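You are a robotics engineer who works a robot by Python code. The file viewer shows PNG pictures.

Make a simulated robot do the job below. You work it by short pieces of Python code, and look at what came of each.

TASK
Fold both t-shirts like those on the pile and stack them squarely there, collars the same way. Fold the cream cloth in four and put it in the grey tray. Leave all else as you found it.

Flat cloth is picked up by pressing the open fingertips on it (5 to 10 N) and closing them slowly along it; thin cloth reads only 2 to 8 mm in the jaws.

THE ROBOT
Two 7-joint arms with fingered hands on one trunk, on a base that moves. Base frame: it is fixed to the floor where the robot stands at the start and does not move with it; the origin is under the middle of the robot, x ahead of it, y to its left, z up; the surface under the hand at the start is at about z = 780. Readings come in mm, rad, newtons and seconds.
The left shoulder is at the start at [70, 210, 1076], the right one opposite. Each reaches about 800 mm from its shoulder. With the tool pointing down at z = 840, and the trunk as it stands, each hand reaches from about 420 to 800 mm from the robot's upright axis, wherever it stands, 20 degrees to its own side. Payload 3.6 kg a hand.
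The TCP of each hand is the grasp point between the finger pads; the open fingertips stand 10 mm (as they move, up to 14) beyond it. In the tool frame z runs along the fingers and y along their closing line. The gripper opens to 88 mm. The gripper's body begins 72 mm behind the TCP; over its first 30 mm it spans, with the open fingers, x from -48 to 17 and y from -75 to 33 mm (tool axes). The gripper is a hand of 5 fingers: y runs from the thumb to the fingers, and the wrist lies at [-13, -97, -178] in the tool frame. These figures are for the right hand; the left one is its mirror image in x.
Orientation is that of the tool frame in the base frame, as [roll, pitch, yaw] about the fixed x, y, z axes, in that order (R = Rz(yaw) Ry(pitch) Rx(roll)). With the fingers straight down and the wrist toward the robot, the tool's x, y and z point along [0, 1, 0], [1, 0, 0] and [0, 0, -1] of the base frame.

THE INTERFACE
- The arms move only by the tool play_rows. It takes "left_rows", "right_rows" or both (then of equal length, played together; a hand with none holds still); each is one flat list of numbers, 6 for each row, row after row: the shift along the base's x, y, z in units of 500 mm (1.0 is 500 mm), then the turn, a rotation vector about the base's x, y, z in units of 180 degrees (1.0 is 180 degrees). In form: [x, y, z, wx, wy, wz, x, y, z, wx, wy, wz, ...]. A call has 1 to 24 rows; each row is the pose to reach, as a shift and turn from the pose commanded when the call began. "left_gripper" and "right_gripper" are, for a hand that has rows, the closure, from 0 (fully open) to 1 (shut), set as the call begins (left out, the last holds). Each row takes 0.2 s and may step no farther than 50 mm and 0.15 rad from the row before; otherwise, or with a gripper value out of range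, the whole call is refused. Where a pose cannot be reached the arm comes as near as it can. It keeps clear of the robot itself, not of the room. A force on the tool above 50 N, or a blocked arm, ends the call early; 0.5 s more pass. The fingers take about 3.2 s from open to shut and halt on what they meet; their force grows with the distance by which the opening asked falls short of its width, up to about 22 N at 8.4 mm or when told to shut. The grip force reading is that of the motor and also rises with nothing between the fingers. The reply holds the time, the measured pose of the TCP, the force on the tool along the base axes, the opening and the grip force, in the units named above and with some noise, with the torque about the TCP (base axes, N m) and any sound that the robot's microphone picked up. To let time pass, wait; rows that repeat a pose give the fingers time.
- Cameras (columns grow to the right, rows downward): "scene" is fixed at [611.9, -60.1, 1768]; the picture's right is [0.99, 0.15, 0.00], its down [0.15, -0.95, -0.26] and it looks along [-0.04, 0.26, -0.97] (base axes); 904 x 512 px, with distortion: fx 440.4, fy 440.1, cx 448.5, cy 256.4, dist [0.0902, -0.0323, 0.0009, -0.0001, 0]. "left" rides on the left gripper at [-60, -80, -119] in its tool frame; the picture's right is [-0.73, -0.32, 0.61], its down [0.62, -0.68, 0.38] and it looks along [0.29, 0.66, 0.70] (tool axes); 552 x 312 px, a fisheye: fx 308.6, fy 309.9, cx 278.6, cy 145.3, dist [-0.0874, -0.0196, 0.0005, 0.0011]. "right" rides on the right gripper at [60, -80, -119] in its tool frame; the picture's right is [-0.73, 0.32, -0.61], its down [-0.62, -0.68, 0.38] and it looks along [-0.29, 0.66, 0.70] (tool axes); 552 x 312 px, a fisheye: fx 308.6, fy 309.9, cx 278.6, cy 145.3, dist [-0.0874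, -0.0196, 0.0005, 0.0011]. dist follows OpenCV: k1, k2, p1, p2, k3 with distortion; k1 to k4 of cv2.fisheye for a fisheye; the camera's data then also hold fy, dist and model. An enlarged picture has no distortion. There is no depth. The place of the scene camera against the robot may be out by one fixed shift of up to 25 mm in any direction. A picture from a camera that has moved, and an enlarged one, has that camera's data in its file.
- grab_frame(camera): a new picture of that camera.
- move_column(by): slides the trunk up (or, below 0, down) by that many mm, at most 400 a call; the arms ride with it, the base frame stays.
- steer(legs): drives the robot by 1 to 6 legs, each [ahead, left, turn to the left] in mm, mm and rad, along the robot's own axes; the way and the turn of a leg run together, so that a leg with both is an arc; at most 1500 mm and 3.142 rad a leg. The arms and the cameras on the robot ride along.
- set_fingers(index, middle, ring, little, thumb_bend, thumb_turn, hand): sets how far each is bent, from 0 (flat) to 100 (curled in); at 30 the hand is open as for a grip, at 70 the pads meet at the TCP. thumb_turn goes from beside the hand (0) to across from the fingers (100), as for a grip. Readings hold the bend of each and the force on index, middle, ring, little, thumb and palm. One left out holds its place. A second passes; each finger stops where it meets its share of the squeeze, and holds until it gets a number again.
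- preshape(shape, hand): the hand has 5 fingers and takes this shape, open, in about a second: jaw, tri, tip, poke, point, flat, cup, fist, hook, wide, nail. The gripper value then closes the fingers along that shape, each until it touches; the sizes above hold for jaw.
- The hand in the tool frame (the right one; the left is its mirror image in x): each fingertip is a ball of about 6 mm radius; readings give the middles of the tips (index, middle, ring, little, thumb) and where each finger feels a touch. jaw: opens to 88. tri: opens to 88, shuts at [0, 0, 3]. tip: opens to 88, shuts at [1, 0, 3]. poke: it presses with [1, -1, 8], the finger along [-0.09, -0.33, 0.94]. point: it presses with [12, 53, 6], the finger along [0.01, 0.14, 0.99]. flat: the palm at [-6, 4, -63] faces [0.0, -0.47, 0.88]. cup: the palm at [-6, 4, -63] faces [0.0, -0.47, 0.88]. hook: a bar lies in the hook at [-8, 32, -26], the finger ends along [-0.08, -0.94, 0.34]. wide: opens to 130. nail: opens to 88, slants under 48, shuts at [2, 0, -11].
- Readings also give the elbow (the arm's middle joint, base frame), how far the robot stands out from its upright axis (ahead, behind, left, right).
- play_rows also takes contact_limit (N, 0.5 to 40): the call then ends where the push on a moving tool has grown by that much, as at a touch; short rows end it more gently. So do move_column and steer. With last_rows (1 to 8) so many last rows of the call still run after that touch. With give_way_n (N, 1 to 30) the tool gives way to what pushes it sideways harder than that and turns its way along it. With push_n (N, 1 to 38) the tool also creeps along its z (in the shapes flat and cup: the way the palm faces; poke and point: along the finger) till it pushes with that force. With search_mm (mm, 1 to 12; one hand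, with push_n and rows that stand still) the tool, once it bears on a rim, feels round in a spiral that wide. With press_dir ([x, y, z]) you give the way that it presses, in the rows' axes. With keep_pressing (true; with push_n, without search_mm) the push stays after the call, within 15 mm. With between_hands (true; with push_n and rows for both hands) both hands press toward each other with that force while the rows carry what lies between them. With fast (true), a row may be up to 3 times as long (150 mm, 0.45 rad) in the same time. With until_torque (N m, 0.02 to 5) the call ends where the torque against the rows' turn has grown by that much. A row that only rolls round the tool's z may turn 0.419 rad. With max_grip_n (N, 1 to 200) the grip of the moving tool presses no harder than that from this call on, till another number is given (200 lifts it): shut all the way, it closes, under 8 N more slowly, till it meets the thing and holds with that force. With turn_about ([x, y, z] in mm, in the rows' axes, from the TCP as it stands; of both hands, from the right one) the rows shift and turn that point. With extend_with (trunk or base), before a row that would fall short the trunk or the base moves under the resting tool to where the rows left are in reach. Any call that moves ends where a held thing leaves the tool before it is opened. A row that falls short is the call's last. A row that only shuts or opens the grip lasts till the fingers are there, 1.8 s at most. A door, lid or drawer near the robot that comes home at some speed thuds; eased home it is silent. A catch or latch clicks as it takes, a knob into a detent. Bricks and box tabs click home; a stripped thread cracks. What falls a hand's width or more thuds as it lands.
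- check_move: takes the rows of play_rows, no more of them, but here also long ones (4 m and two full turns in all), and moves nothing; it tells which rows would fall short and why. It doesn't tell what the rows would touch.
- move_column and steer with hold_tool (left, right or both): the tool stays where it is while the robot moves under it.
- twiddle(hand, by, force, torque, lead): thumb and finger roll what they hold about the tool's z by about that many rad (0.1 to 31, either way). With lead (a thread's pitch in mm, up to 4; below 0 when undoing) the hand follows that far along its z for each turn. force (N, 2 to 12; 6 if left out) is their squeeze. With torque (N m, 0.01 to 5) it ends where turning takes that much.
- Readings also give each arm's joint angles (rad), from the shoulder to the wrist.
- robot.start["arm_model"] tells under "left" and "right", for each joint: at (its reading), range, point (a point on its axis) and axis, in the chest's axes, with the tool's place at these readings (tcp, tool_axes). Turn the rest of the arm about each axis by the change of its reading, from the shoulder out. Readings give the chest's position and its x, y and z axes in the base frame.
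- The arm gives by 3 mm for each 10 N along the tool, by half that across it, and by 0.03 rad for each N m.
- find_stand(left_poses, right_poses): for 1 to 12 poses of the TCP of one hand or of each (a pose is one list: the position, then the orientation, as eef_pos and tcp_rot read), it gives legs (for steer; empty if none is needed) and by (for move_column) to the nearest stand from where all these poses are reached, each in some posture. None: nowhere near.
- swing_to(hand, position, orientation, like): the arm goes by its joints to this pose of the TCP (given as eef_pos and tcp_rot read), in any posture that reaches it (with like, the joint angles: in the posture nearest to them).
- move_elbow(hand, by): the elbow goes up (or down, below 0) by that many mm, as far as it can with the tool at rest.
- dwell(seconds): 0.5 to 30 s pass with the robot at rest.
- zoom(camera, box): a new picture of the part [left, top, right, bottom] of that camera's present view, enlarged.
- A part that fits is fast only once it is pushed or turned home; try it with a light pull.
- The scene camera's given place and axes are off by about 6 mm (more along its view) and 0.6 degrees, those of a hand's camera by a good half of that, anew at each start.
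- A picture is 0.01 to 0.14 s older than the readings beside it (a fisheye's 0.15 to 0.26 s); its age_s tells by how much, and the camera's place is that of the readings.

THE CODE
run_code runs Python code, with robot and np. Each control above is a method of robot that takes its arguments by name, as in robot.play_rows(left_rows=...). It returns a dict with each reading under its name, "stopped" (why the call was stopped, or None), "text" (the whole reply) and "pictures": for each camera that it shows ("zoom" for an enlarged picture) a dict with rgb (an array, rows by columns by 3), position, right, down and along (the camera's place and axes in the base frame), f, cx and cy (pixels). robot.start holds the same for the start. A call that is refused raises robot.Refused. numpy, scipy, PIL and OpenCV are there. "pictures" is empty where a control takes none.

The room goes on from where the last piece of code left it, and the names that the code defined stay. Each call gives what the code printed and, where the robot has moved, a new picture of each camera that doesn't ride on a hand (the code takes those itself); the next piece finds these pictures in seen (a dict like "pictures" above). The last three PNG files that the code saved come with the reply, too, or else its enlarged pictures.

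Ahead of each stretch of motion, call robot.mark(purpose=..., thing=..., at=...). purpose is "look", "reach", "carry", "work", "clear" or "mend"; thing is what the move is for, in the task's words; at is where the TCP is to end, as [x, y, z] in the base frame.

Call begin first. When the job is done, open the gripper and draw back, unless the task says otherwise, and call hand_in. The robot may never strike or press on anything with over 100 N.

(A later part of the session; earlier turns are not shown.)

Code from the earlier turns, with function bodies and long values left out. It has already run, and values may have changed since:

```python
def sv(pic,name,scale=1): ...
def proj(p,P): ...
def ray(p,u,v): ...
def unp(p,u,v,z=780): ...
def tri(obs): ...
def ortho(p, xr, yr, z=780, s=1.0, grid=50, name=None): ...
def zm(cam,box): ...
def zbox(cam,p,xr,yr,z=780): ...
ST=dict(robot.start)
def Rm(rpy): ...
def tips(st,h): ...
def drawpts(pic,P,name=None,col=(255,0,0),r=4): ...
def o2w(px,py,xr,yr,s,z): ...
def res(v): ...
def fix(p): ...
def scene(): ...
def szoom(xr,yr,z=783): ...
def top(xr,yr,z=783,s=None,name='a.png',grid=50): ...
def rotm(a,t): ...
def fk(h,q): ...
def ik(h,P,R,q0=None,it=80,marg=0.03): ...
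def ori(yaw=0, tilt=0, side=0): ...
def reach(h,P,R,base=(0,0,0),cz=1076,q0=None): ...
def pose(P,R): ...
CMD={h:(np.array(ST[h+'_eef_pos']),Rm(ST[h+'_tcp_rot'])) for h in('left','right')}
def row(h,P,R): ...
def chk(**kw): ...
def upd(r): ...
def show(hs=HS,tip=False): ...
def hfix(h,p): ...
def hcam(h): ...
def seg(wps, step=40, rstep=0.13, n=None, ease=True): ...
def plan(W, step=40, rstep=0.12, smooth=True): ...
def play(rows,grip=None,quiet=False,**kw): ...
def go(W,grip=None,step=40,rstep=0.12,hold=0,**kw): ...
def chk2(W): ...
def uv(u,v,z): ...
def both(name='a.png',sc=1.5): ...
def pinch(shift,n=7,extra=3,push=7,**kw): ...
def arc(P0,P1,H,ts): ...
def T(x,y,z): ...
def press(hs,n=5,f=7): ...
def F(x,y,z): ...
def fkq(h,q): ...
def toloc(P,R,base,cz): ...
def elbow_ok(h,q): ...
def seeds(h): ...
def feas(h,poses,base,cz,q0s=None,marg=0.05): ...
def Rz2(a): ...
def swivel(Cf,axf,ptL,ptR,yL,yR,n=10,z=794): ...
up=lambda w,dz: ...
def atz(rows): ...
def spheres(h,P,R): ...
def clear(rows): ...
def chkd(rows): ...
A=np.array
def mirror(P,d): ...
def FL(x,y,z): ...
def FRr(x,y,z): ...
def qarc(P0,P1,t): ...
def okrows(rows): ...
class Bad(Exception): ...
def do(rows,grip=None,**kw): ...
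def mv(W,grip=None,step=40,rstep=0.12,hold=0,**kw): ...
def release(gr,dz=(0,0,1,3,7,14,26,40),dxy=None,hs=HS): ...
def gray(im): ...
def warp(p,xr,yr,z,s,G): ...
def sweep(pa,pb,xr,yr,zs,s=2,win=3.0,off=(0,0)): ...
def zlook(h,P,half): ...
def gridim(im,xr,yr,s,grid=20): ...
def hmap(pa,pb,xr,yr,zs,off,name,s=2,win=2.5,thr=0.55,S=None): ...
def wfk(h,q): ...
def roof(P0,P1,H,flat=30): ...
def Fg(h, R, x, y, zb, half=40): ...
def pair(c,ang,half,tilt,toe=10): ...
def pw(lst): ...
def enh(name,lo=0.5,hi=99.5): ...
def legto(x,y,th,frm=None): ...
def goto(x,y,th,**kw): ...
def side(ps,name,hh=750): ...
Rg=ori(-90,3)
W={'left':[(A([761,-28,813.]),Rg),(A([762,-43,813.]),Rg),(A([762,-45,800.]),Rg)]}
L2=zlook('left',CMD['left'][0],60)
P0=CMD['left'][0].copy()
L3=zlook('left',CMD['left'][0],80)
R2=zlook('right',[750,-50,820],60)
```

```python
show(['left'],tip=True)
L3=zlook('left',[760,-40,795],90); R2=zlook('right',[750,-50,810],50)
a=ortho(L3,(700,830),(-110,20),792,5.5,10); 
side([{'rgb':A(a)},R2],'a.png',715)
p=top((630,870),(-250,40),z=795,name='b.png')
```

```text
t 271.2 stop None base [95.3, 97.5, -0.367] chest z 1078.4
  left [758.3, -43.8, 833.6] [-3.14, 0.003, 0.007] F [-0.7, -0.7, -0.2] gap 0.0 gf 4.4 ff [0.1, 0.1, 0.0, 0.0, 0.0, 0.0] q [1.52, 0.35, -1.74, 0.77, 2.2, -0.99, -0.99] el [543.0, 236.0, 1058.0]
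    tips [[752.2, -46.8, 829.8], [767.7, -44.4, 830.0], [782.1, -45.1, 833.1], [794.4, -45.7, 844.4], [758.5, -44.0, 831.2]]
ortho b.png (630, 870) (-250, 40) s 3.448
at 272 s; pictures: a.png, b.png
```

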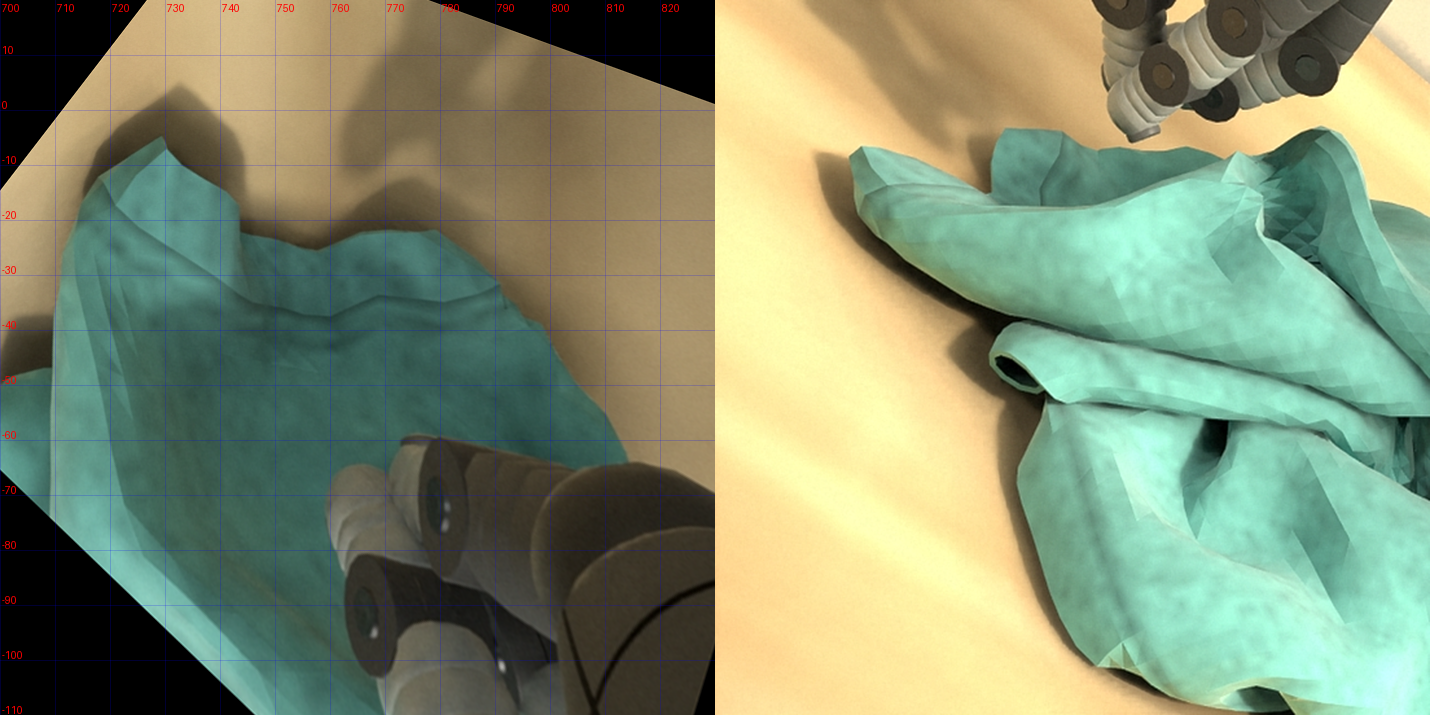

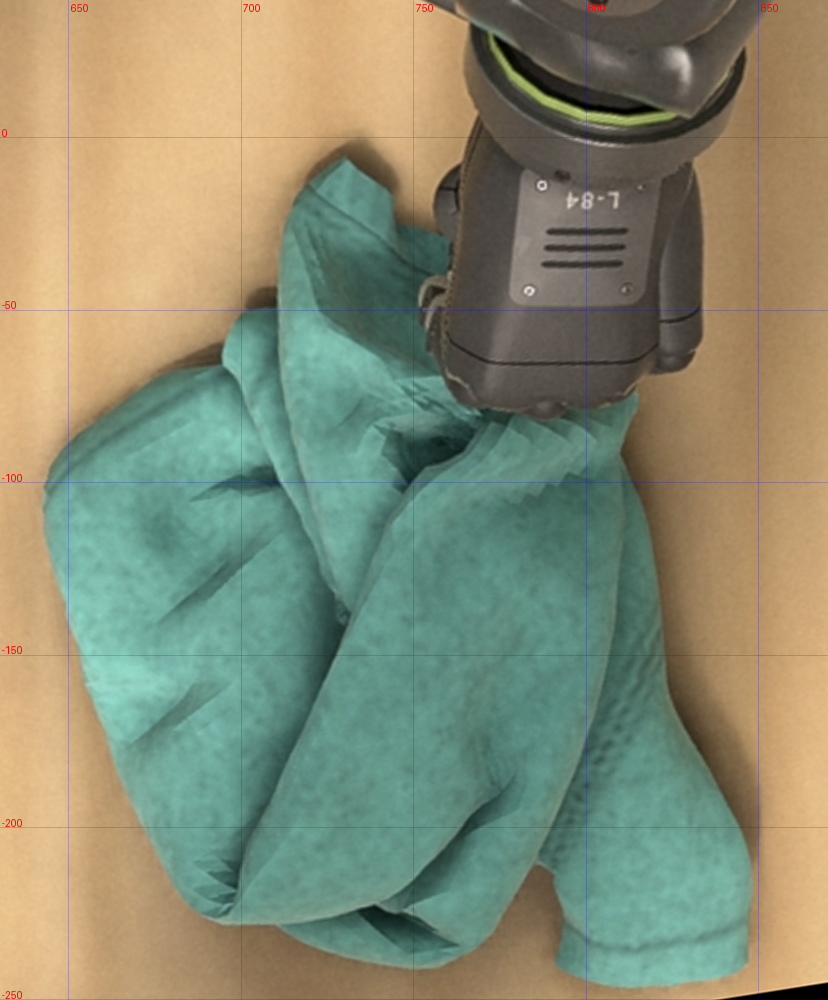

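```python
robot.mark(purpose='mend',thing='teal t-shirt',at=[764,-50,792])
def Th(R,x,y,z,hf=18): return (A([x,y,z])-R@A([0,-hf,3.]),R)
rows={'left':[Th(ori(-90,t),x,y,z) for t,x,y,z in [(4,760,-25,830),(9,761,-25,828),(14,762,-27,822),(18,763,-30,812),(18,764,-32,800),(18,764,-32,793),(18,764,-32,790)]]}
r=do(rows,grip={'left':0.72}); show(['left'],tip=True)
L2=zlook('left',CMD['left'][0],70); R2=zlook('right',[750,-50,810],50)
side([L2,R2],'a.png')
```

```text
t 274.2 stop None base [95.3, 97.5, -0.367] chest z 1078.4
  left [764.1, -47.9, 798.4] [2.826, 0.003, -0.006] F [-0.7, -0.7, 1.1] gap 26.4 gf 0.1 ff [0.0, 0.0, 0.0, 0.1, 0.0, 0.0] q [1.29, 0.41, -1.47, 0.71, 2.36, -0.91, -1.33] el [535.0, 257.0, 1001.0]
    tips [[760.0, -67.1, 800.1], [774.4, -67.0, 801.5], [787.0, -66.2, 804.4], [800.1, -64.6, 814.6], [765.3, -30.1, 790.6]]
at 274 s; pictures: scene, a.png
```

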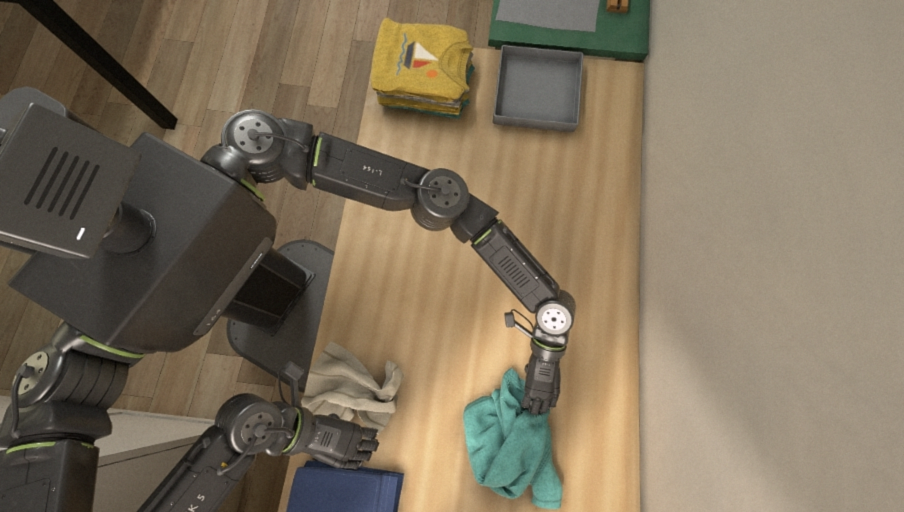

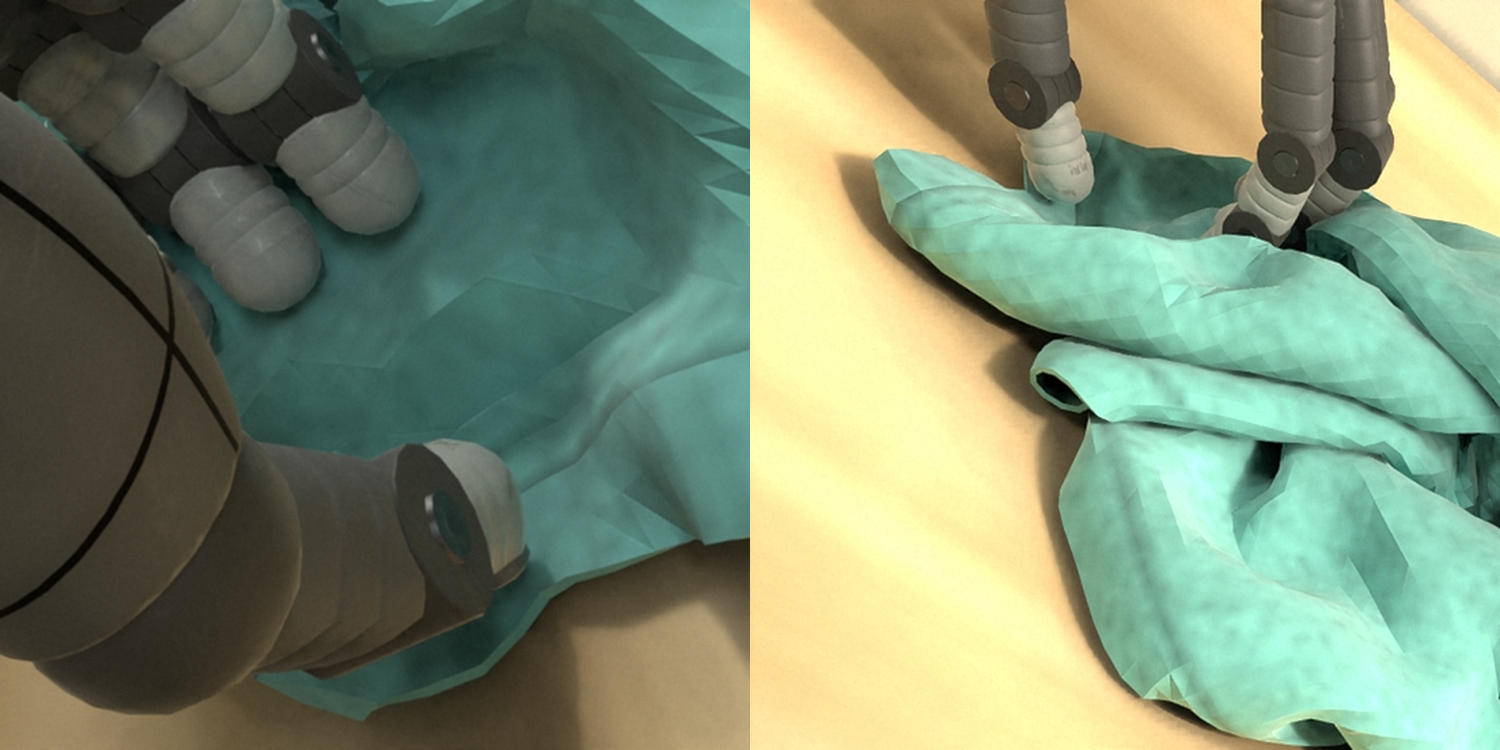

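```python
rows={'left':[Th(ori(-90,t),764,-32,789.5) for t in (14,9,4,1,0,0,0)]}
r=play(rows,push_n=7,quiet=True); show(['left'],tip=True)
r=pinch({'left':[0,0,0]},n=5,extra=4); show(['left'],tip=True)
L2=zlook('left',CMD['left'][0],60)
robot.mark(purpose='carry',thing='teal t-shirt',at=[740,-40,880])
P0=CMD['left'][0].copy()
r=mv({'left':[(P0+[0,0,12],ori(-90)),(P0+[-3,0,60],ori(-90))]},step=15); show(['left'])
L3=zlook('left',CMD['left'][0],80); R2=zlook('right',[750,-50,830],60)
side([L2,L3,R2],'a.png',560)
```

```text
t 276.3 stop None base [95.3, 97.5, -0.367] chest z 1078.4
  left [764.8, -52.1, 794.7] [3.14, -0.005, 0.002] F [-0.9, -0.6, 8.0] gap 23.1 gf 0.1 ff [0.0, 0.0, 0.0, 0.0, 0.1, 0.1] q [1.41, 0.24, -1.65, 0.55, 2.17, -1.01, -1.11] el [534.0, 204.0, 1029.0]
    tips [[759.1, -69.7, 792.2], [773.5, -70.2, 791.1], [787.8, -71.2, 794.9], [800.9, -72.7, 805.3], [764.1, -32.9, 792.0]]
t 280.1 stop None base [95.3, 97.5, -0.367] chest z 1078.4
  left [764.5, -51.7, 793.4] [-3.138, -0.004, 0.002] F [0.2, -0.8, 7.4] gap 0.0 gf 22.0 ff [0.0, 0.0, 0.0, 0.0, 0.0, 0.1] q [1.41, 0.25, -1.65, 0.56, 2.16, -1.01, -1.1] el [534.0, 205.0, 1029.0]
    tips [[759.8, -51.9, 790.6], [772.5, -43.9, 793.9], [787.4, -51.2, 794.0], [800.6, -51.9, 803.3], [765.8, -55.9, 793.7]]
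t 281.8 stop None base [95.3, 97.5, -0.367] chest z 1078.4
  left [760.9, -51.2, 850.9] [3.136, 0.004, 0.002] F [-1.2, 0.3, -0.1] gap 0.0 gf 3.1 ff [0.0, 0.0, 0.0, 0.0, 0.0, 0.1] q [1.51, 0.33, -1.63, 0.73, 2.12, -1.05, -0.97] el [542.0, 229.0, 1058.0]
at 282 s; pictures: scene, a.png
```

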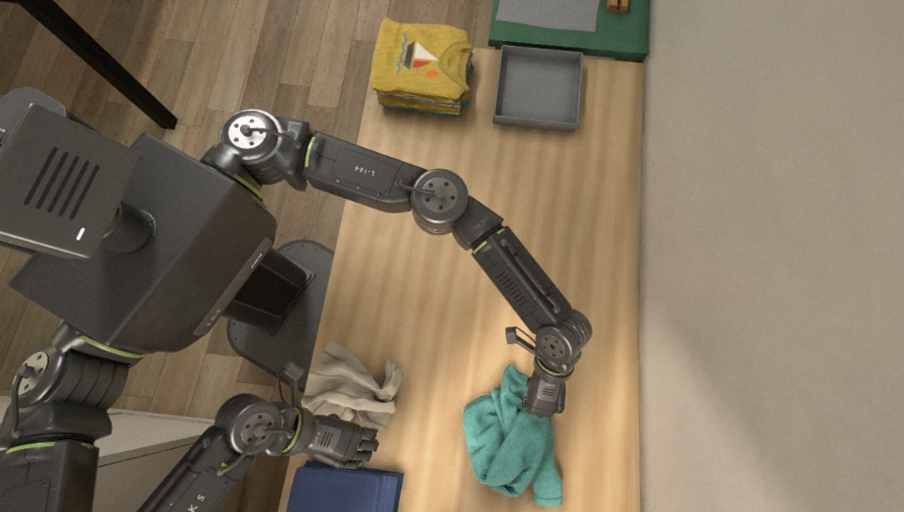

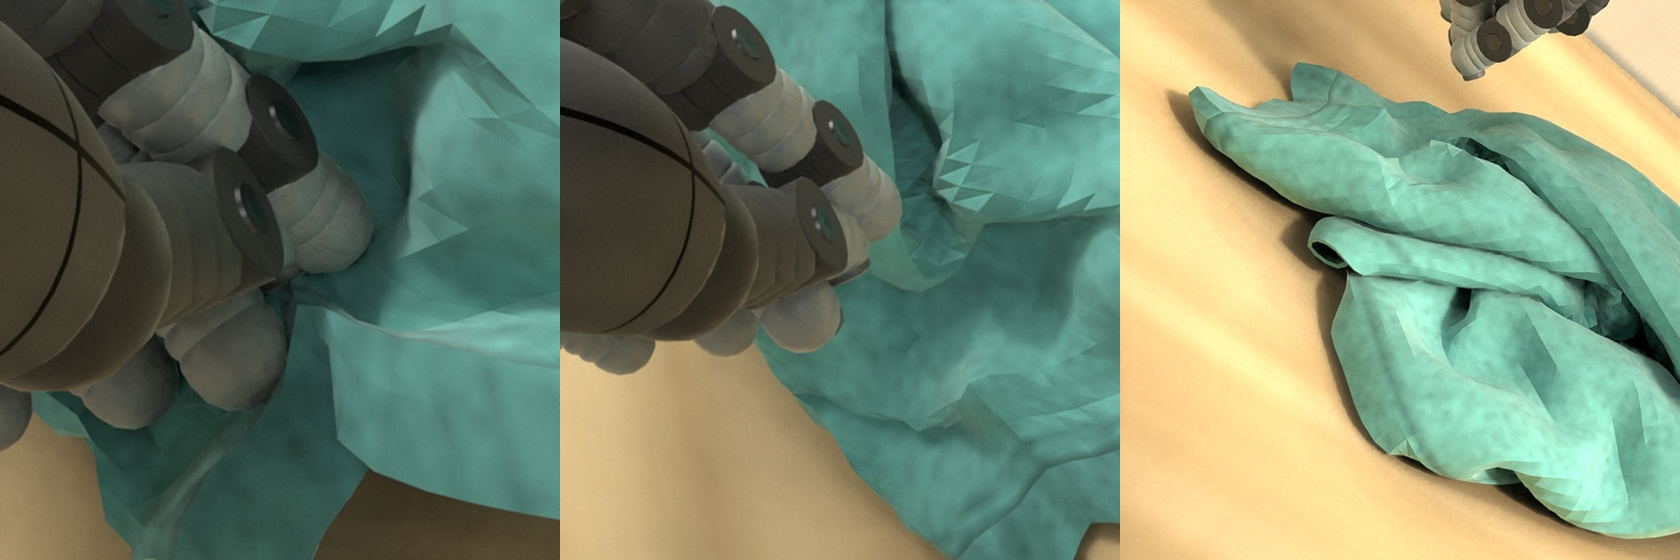

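```python
L3=zlook('left',[760,-40,795],90); R2=zlook('right',[750,-50,810],50)
a=ortho(L3,(700,830),(-110,20),792,5.5,10); 
side([{'rgb':A(a)},R2],'a.png',715)
p=top((630,870),(-250,40),z=795,name='b.png')
H=hmap(L3,R2,(700,830),(-110,20),np.arange(778,860,1.0),(-0.7,3.5),'c.png',thr=0.45)
```

```text
ortho b.png (630, 870) (-250, 40) s 3.448
at 282 s; pictures: a.png, b.png, c.png
```

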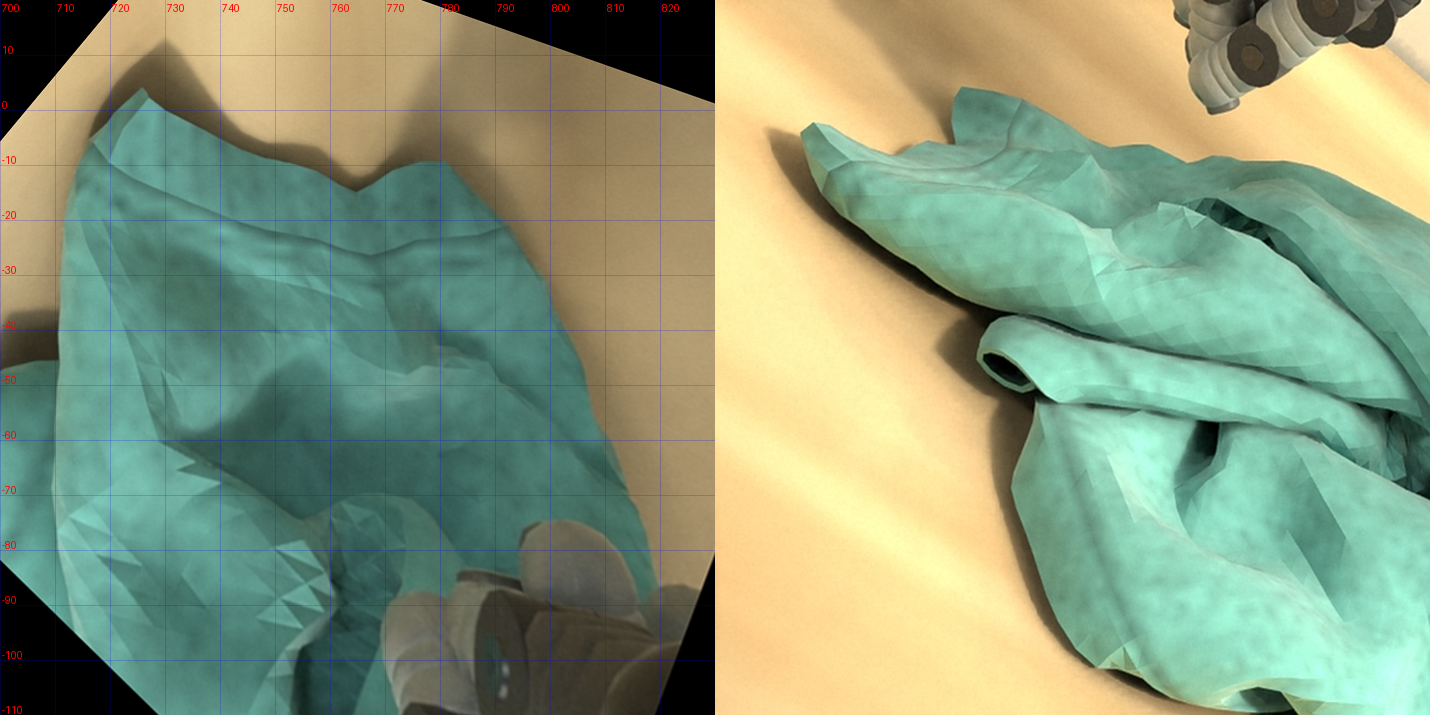

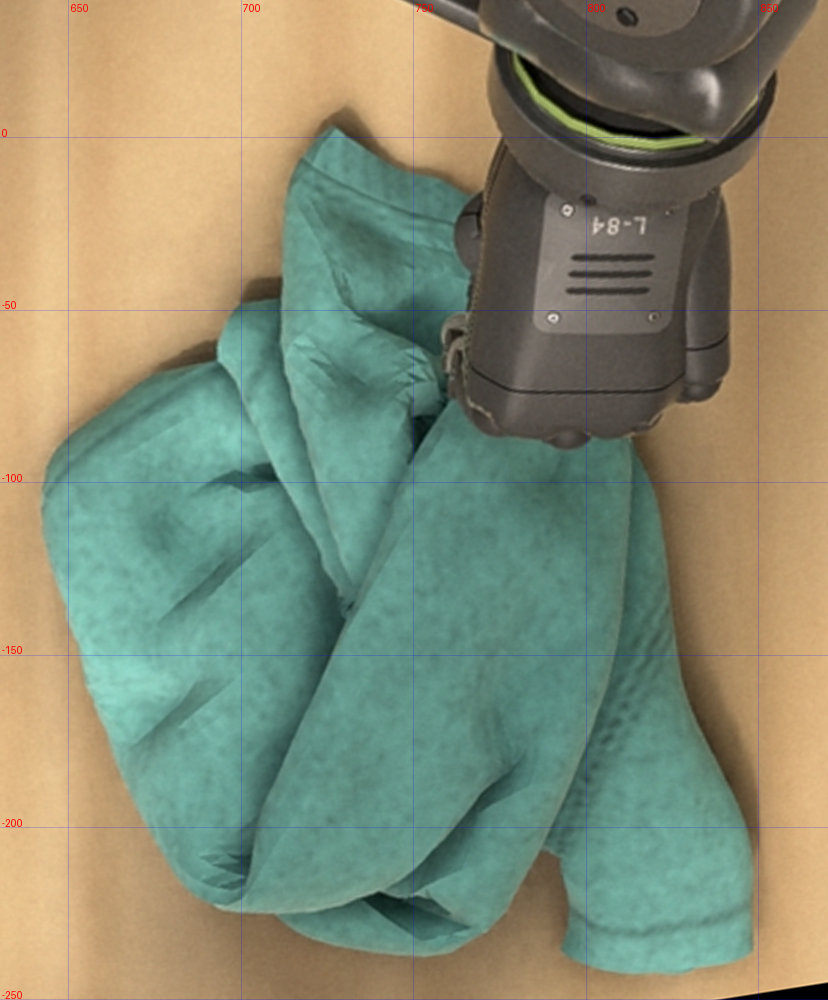

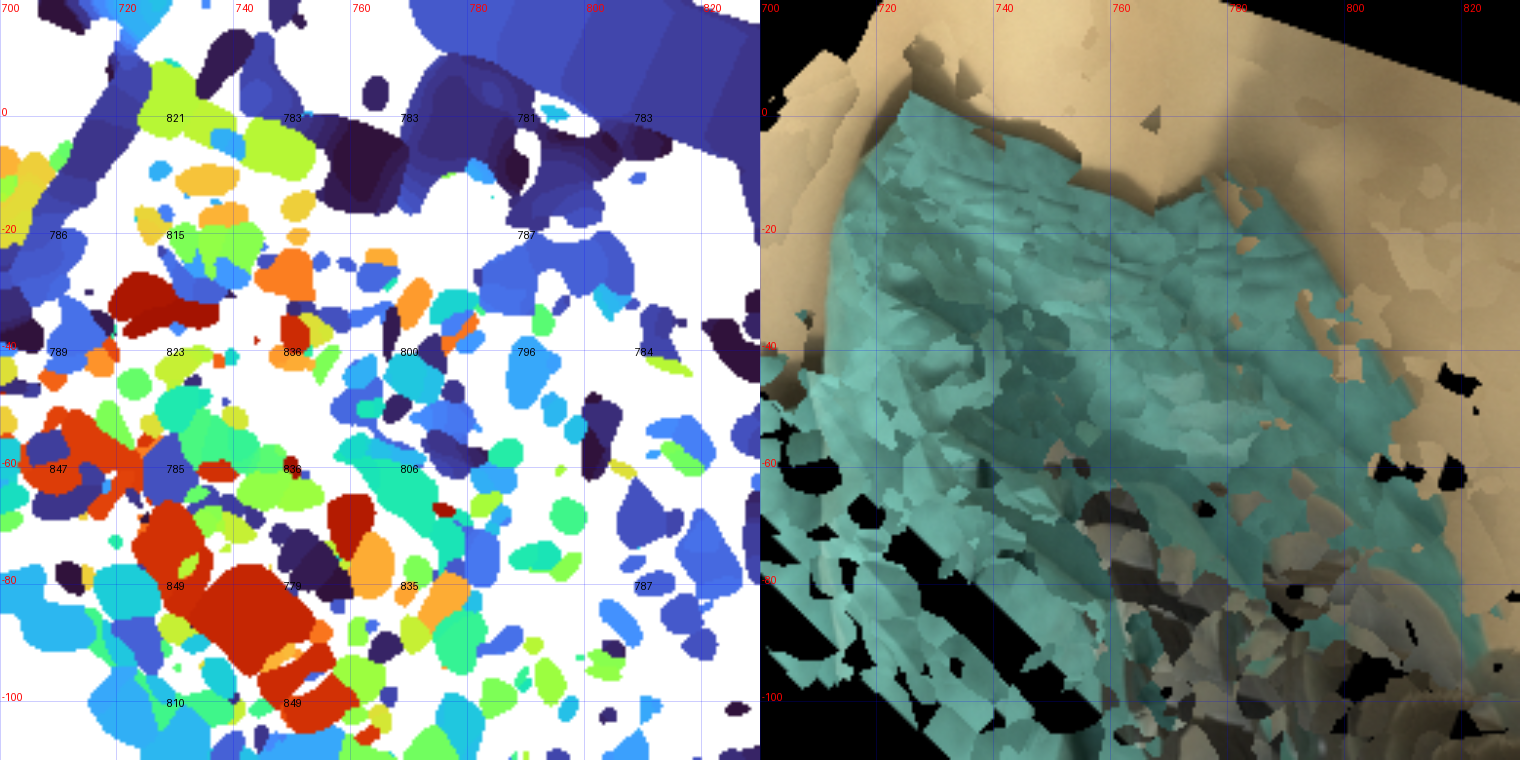

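```python
robot.mark(purpose='mend',thing='teal t-shirt',at=[775,-47,793])
rows={'left':[(A([x,y,z]),ori(-92,t)) for t,x,y,z in [(1,763,-49,848),(2,766,-46,842),(3,770,-44,832),(4,773,-44,820),(4,775,-45,810),(4,775,-46,803)]]}
r=do(rows,grip={'left':0.66}); T0=A(ST['left_ft_torque']);F0=A(ST['left_ft_force']); print(T0,F0)
r=play({'left':[(A([775,-47,797.]),ori(-92,4))]},quiet=True)
press(['left'],5,9); show(['left'],tip=True)
def cop(h,T0,F0):
    T=A(ST[h+'_ft_torque'])-T0; F=A(ST[h+'_ft_force'])-F0; R=CMD[h][1]; t=R.T@T; f=R.T@F
    # contact about 9 mm beyond the TCP
    y=(t[0]*1000+9*f[1])/f[2]; x=(9*f[0]-t[1]*1000)/f[2]; print(h,'centre of pressure (tool x,y)',round(x,1),round(y,1),'F',f.round(1),'T',t.round(3)); return y
cop('left',T0,F0)
L2=zlook('left',CMD['left'][0],70); R2=zlook('right',[750,-50,810],50)
side([L2,R2],'a.png')
```

```text
[ 0.17 -0.04  0.01] [-0.4 -1.1  0.8]
t 286.9 stop None base [95.3, 97.5, -0.367] chest z 1078.5
  left [773.3, -47.2, 794.8] [3.066, -0.004, -0.031] F [0.3, -0.1, 7.1] gap 30.7 gf 0.0 ff [0.0, 0.1, 0.0, 0.0, 0.0, 0.0] q [1.37, 0.21, -1.51, 0.41, 2.17, -1.09, -1.27] el [530.0, 194.0, 1019.0]
    tips [[766.6, -67.6, 793.1], [781.1, -69.0, 792.4], [795.6, -69.8, 796.7], [808.2, -70.3, 806.9], [774.5, -24.9, 791.1]]
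left centre of pressure (tool x,y) 5.6 38.3 F [ 0.7 -0.5 -6.4] T [-0.239  0.042 -0.058]
at 287 s; pictures: scene, a.png
```

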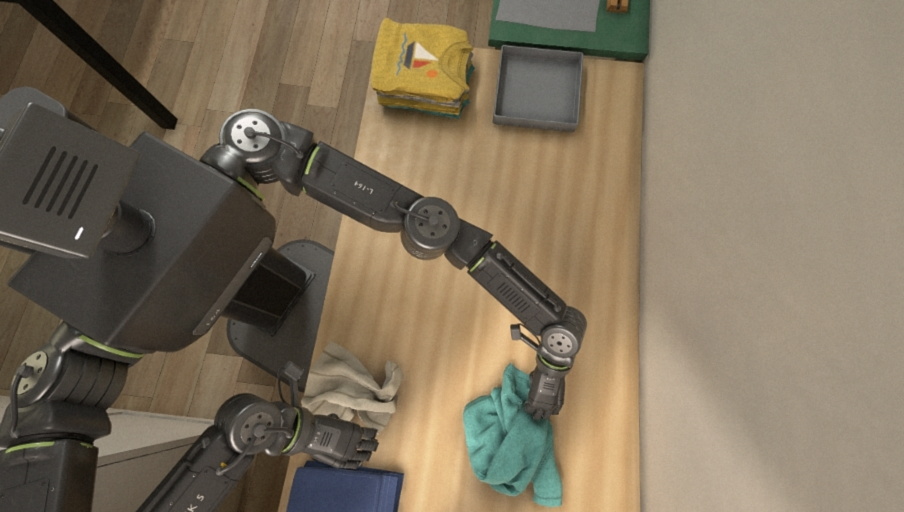

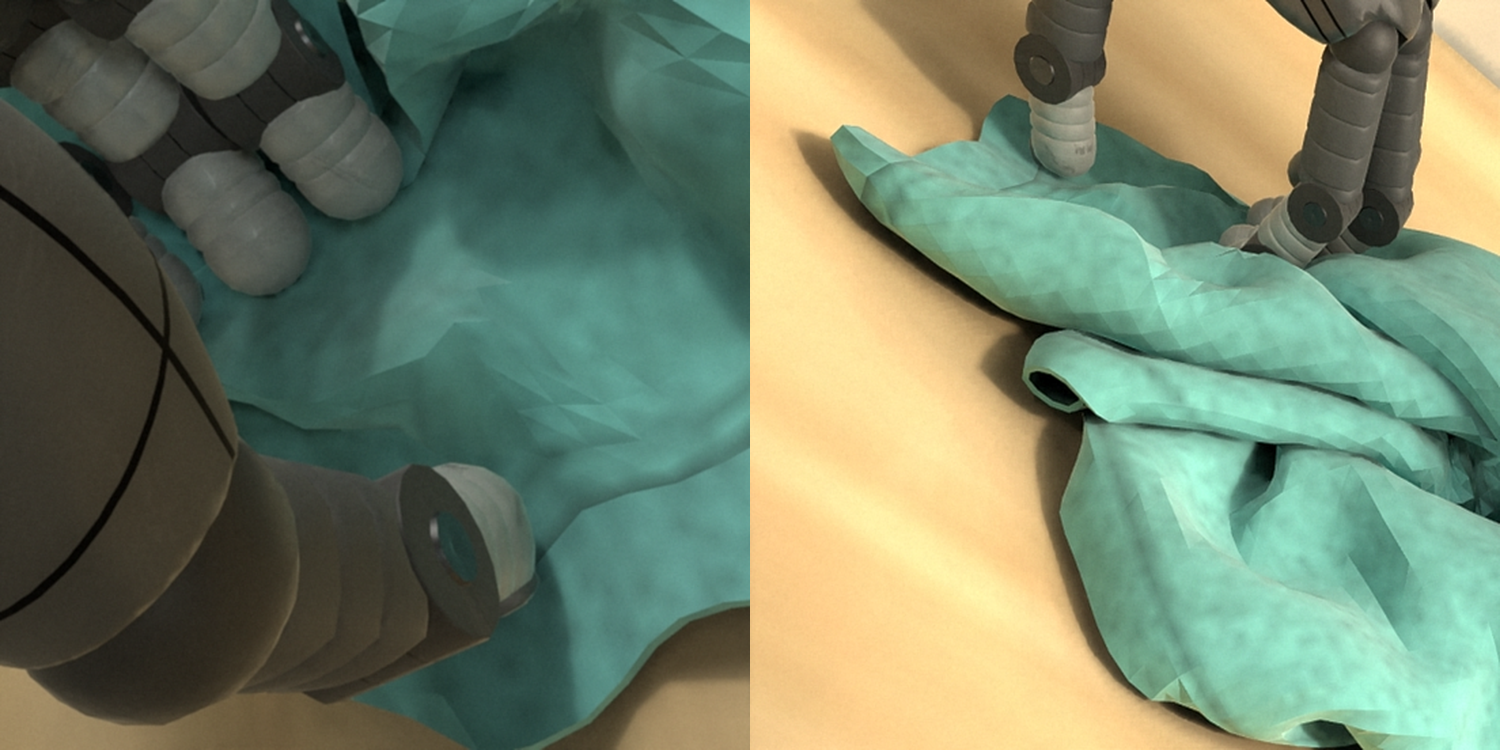

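```python
P0=CMD['left'][0].copy()
rows={'left':[(P0+[0,0,0.5],ori(-92,t)) for t in (6,8,9,9,9,9)]}
r=play(rows,push_n=9,quiet=True); show(['left'],tip=True); cop('left',T0,F0)
```

```text
t 288.4 stop None base [95.3, 97.5, -0.367] chest z 1078.4
  left [773.9, -46.0, 793.9] [2.99, 0.005, -0.037] F [1.2, 0.4, 9.1] gap 30.6 gf 0.0 ff [0.1, 0.0, 0.1, 0.0, 0.0, 0.1] q [1.34, 0.22, -1.45, 0.39, 2.21, -1.09, -1.34] el [530.0, 199.0, 1013.0]
    tips [[768.2, -67.1, 792.8], [781.6, -68.0, 793.0], [796.1, -68.6, 797.2], [808.8, -68.4, 807.4], [774.5, -25.9, 789.3]]
left centre of pressure (tool x,y) -4.7 6.4 F [ 1.5 -0.3 -8.4] T [-0.051 -0.026 -0.014]
at 288 s; pictures: scene
```

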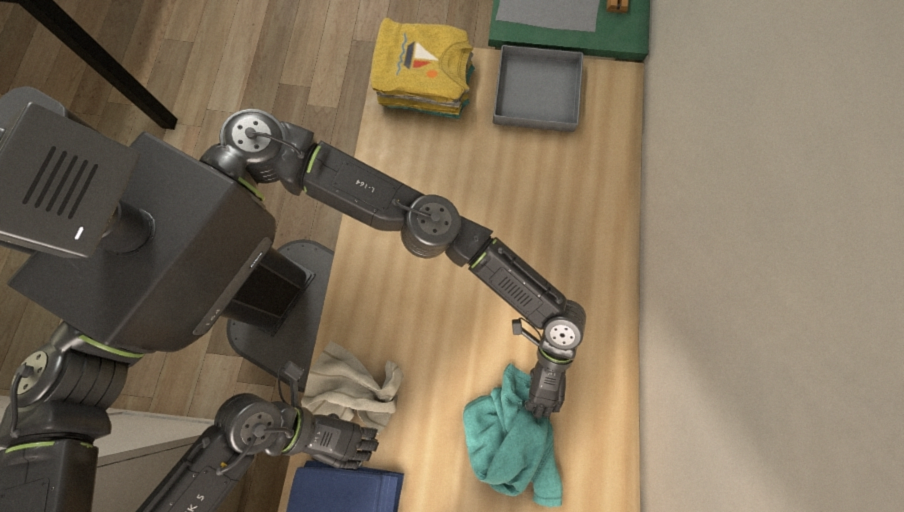

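```python
P0=CMD['left'][0].copy()
rows={'left':[(P0+[0,-d,0],ori(-92,t)) for d,t in zip((1,2,3,4,5,5,5,5,5,5),(10,11.5,13,14.5,16,16,16,16,16,16))]}
r=play(rows,grip={'left':1},push_n=9,quiet=True); show(['left'],tip=True); cop('left',T0,F0)
L2=zlook('left',CMD['left'][0],60); R2=zlook('right',[760,-50,805],40)
side([L2,R2],'a.png')
```

```text
t 290.7 stop None base [95.4, 97.5, -0.367] chest z 1078.4
  left [773.9, -51.3, 793.5] [2.868, -0.002, -0.038] F [0.3, 0.3, 7.8] gap 0.0 gf 21.8 ff [0.0, 0.1, 0.0, 0.1, 0.1, 0.0] q [1.29, 0.26, -1.37, 0.43, 2.27, -1.06, -1.42] el [530.0, 211.0, 1001.0]
    tips [[766.6, -54.9, 791.1], [778.9, -57.7, 789.9], [797.5, -51.2, 793.5], [809.0, -50.0, 803.0], [775.0, -46.4, 789.1]]
left centre of pressure (tool x,y) 4.2 4.8 F [ 0.7  0.5 -7.1] T [-0.039  0.036 -0.011]
at 291 s; pictures: scene, a.png
```

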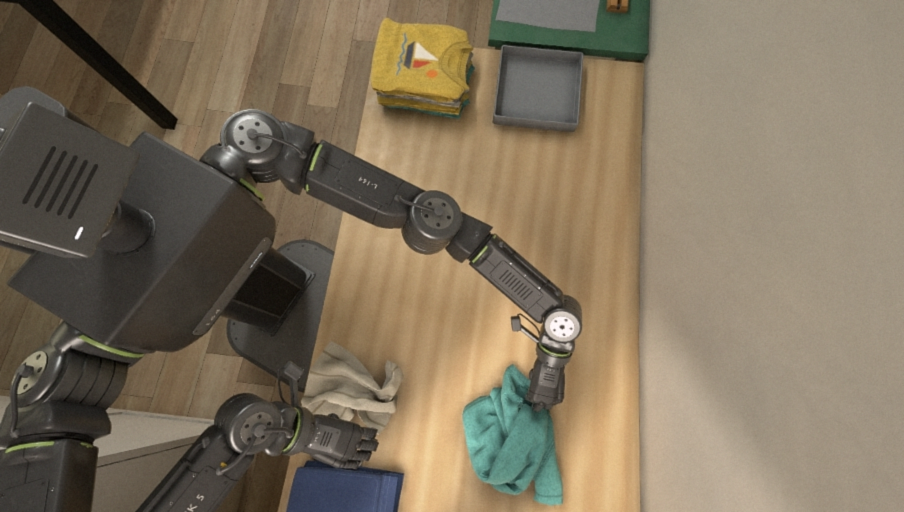

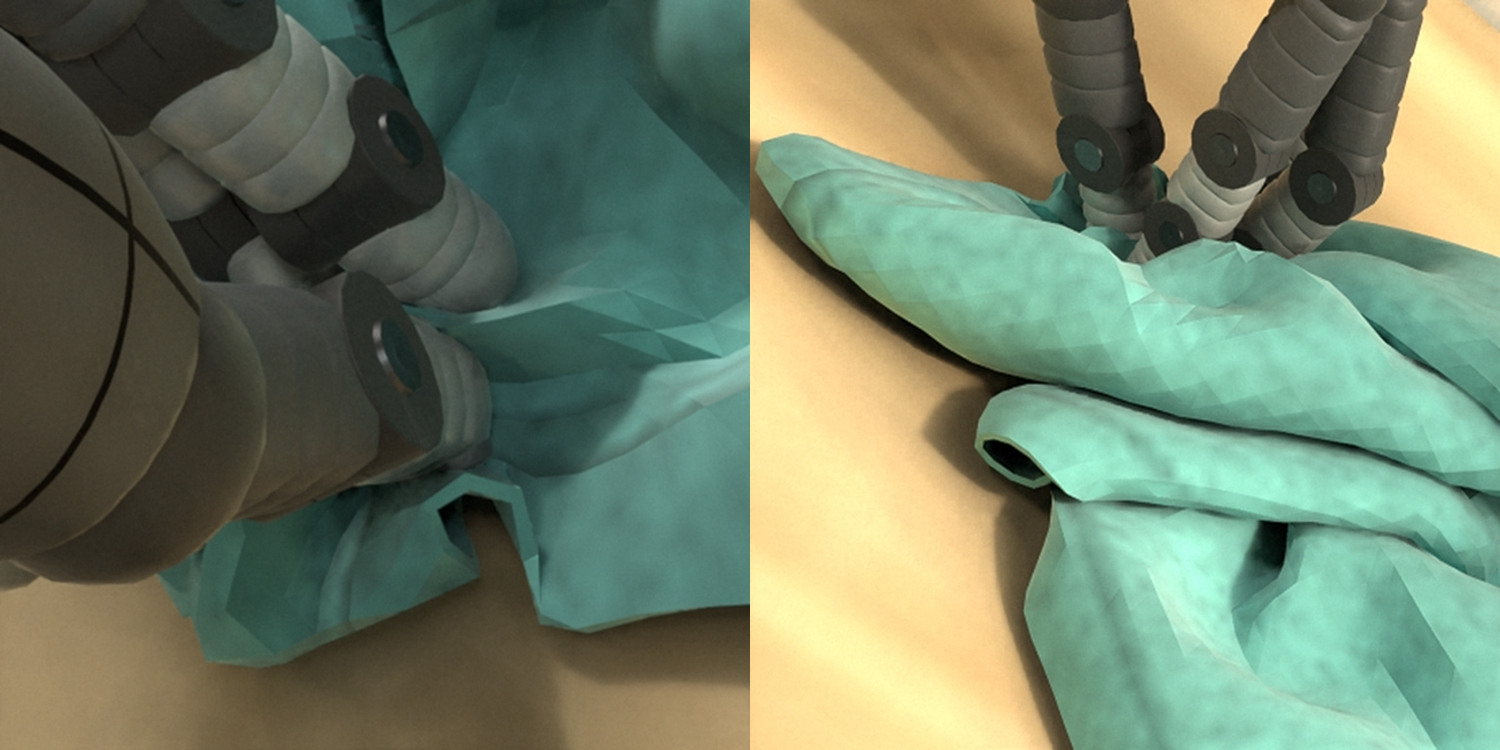

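```python
robot.mark(purpose='carry',thing='teal t-shirt',at=[720,40,1040])
P0=CMD['left'][0].copy()
W={'left':[(P0+[0,0,15],ori(-92,16)),(A([765,-45,880.]),ori(-90,16)),(A([735,0,1030.]),ori(-72,20))]}
r=mv(W,step=28); show(['left'])
R2=zlook('right',[740,-50,900],150)
sv(R2,'a.png',1.5)
```

```text
t 294.3 stop None base [95.3, 97.5, -0.367] chest z 1077.6
  left [733.9, -0.6, 1026.9] [2.792, 0.002, 0.314] F [-0.4, -0.8, -0.7] gap 0.0 gf 22.1 ff [0.1, 0.0, 0.1, 0.0, 0.0, 0.0] q [1.76, 0.83, -1.58, 1.48, 1.97, -0.74, -0.34] el [522.0, 380.0, 1120.0]
at 296 s; pictures: scene, a.png
```

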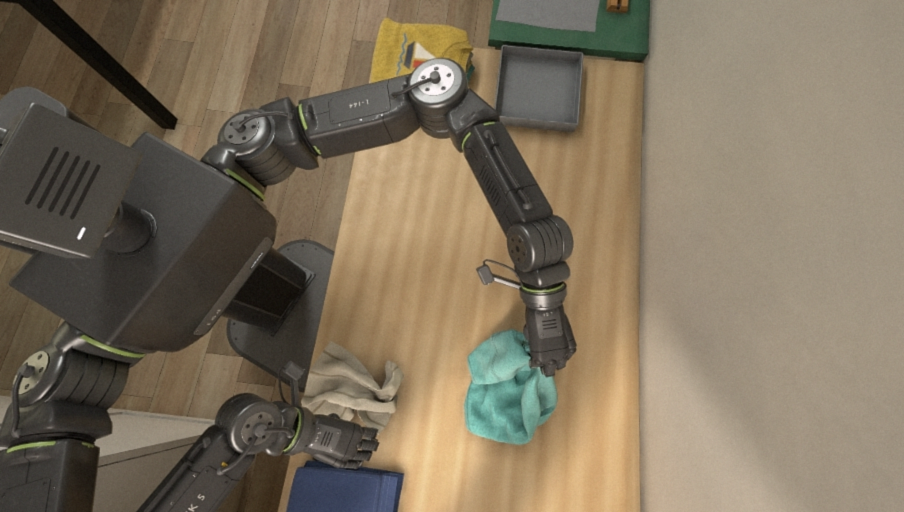

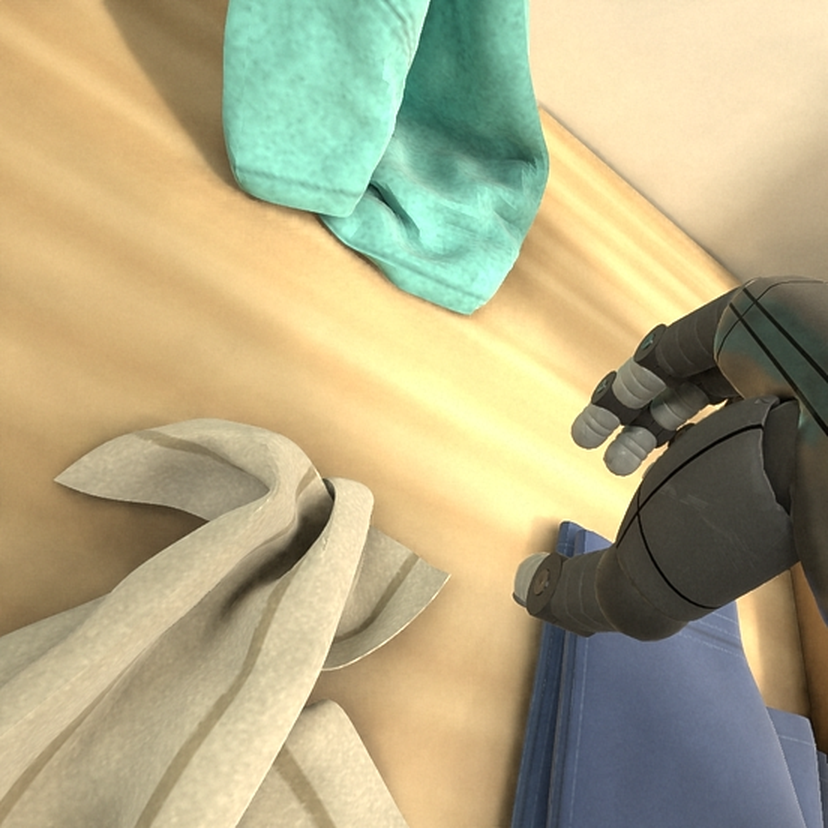

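```python
robot.mark(purpose='carry',thing='teal t-shirt',at=[710,40,1290])
W={'left':[(A([725,15,1160.]),ori(-52,30)),(A([715,25,1290.]),ori(-30,40))],'right':[(A([470,-160,980.]),ori(3,28)),(A([480,-165,1040.]),ori(15,48))]}
r=mv(W,step=36); show()
R2=hcam('right'); L2=hcam('left'); side([L2,R2],'a.png',470)
```

```text
right hand would fall short: row 2, 3, 4, 5, 6, 7, 8 (row 2: joint 4 at its end (1 is at the shoulder); short by 7.0 mm and 0.052 rad; the last pose is in reach with the trunk moved by -100.0 mm; with extend_with the robot looks for a place from which the rows are in reach)
Traceback (most recent call last):
  File "code106", line 3, in <module>
    r=mv(W,step=36); show()
  File "code52", line 18, in mv
    return do(rows,grip,**kw)
  File "code52", line 11, in do
    if not okrows(rows): raise Bad('not played')
                         ^^^^^^^^^^^^^^^^^^^^^^^
Bad: not played
at 296 s; pictures: scene
```

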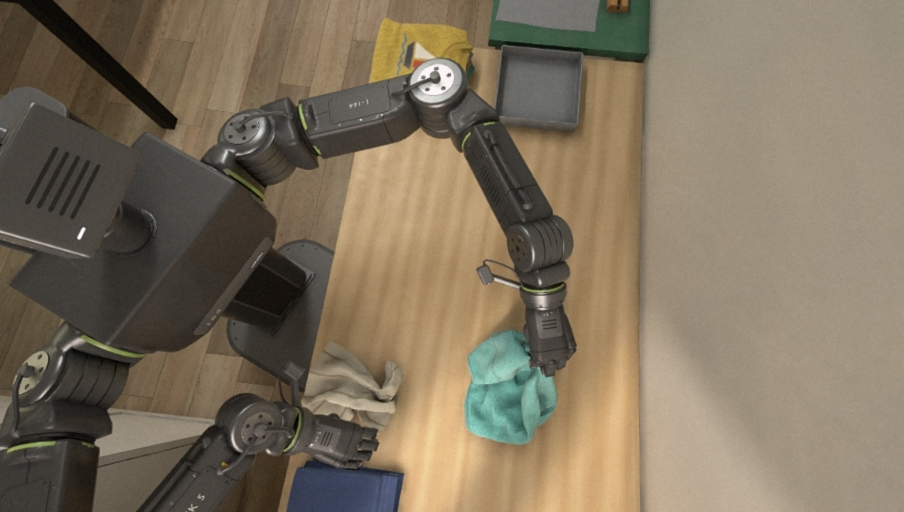

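```python
W={'left':[(A([728,15,1160.]),ori(-52,30)),(A([725,30,1290.]),ori(-30,40))],'right':[(A([510,-185,980.]),ori(5,28)),(A([540,-200,1050.]),ori(25,48))]}
r=mv(W,step=36); show()
R2=hcam('right'); L2=hcam('left'); side([L2,R2],'a.png',470)
```

```text
t 298.4 stop None base [95.3, 97.5, -0.367] chest z 1077.5
  left [725.3, 29.6, 1290.1] [2.44, 0.001, 1.048] F [0.3, -1.5, -2.0] gap 0.0 gf 21.6 ff [0.1, 0.0, 0.0, 0.0, 0.0, 0.1] q [2.34, 0.77, -1.69, 1.62, 1.18, -0.97, 0.91] el [471.0, 385.0, 1242.0]
  right [539.8, -200.2, 1049.5] [2.302, 0.0, 2.009] F [0.6, 1.1, -0.2] gap 35.2 gf 0.0 ff [0.0, 0.1, 0.0, 0.0, 0.0, 0.0] q [1.86, 1.22, -1.83, 2.18, 0.35, -0.14, 1.31] el [104.0, -429.0, 1107.9]
at 300 s; pictures: scene, a.png
```

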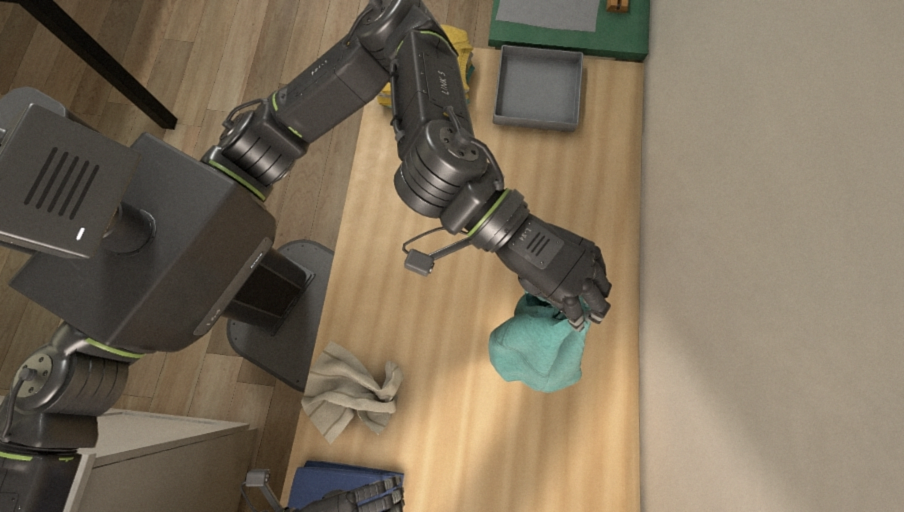

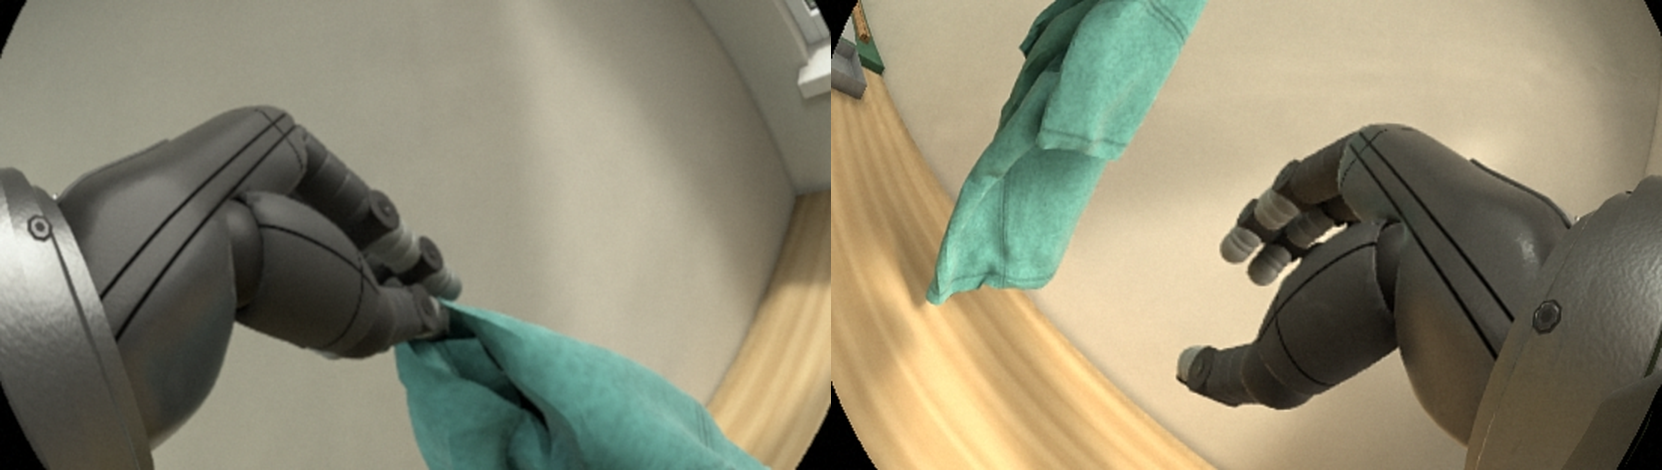

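```python
Rz_=hfix('right',zm('right',[20,0,270,230])); Lz=hfix('left',zm('left',[240,170,540,312])); Sz=fix(zm('scene',[470,270,630,410]))
sv(Rz_,'a.png',1.6); sv(Lz,'b.png',2); sv(Sz,'c.png',1.5); print(Rz_['rgb'].shape,Lz['rgb'].shape,Sz['rgb'].shape)
```

```text
(552, 552, 3) (552, 552, 3) (513, 904, 3)
at 300 s; pictures: a.png, b.png, c.png
```

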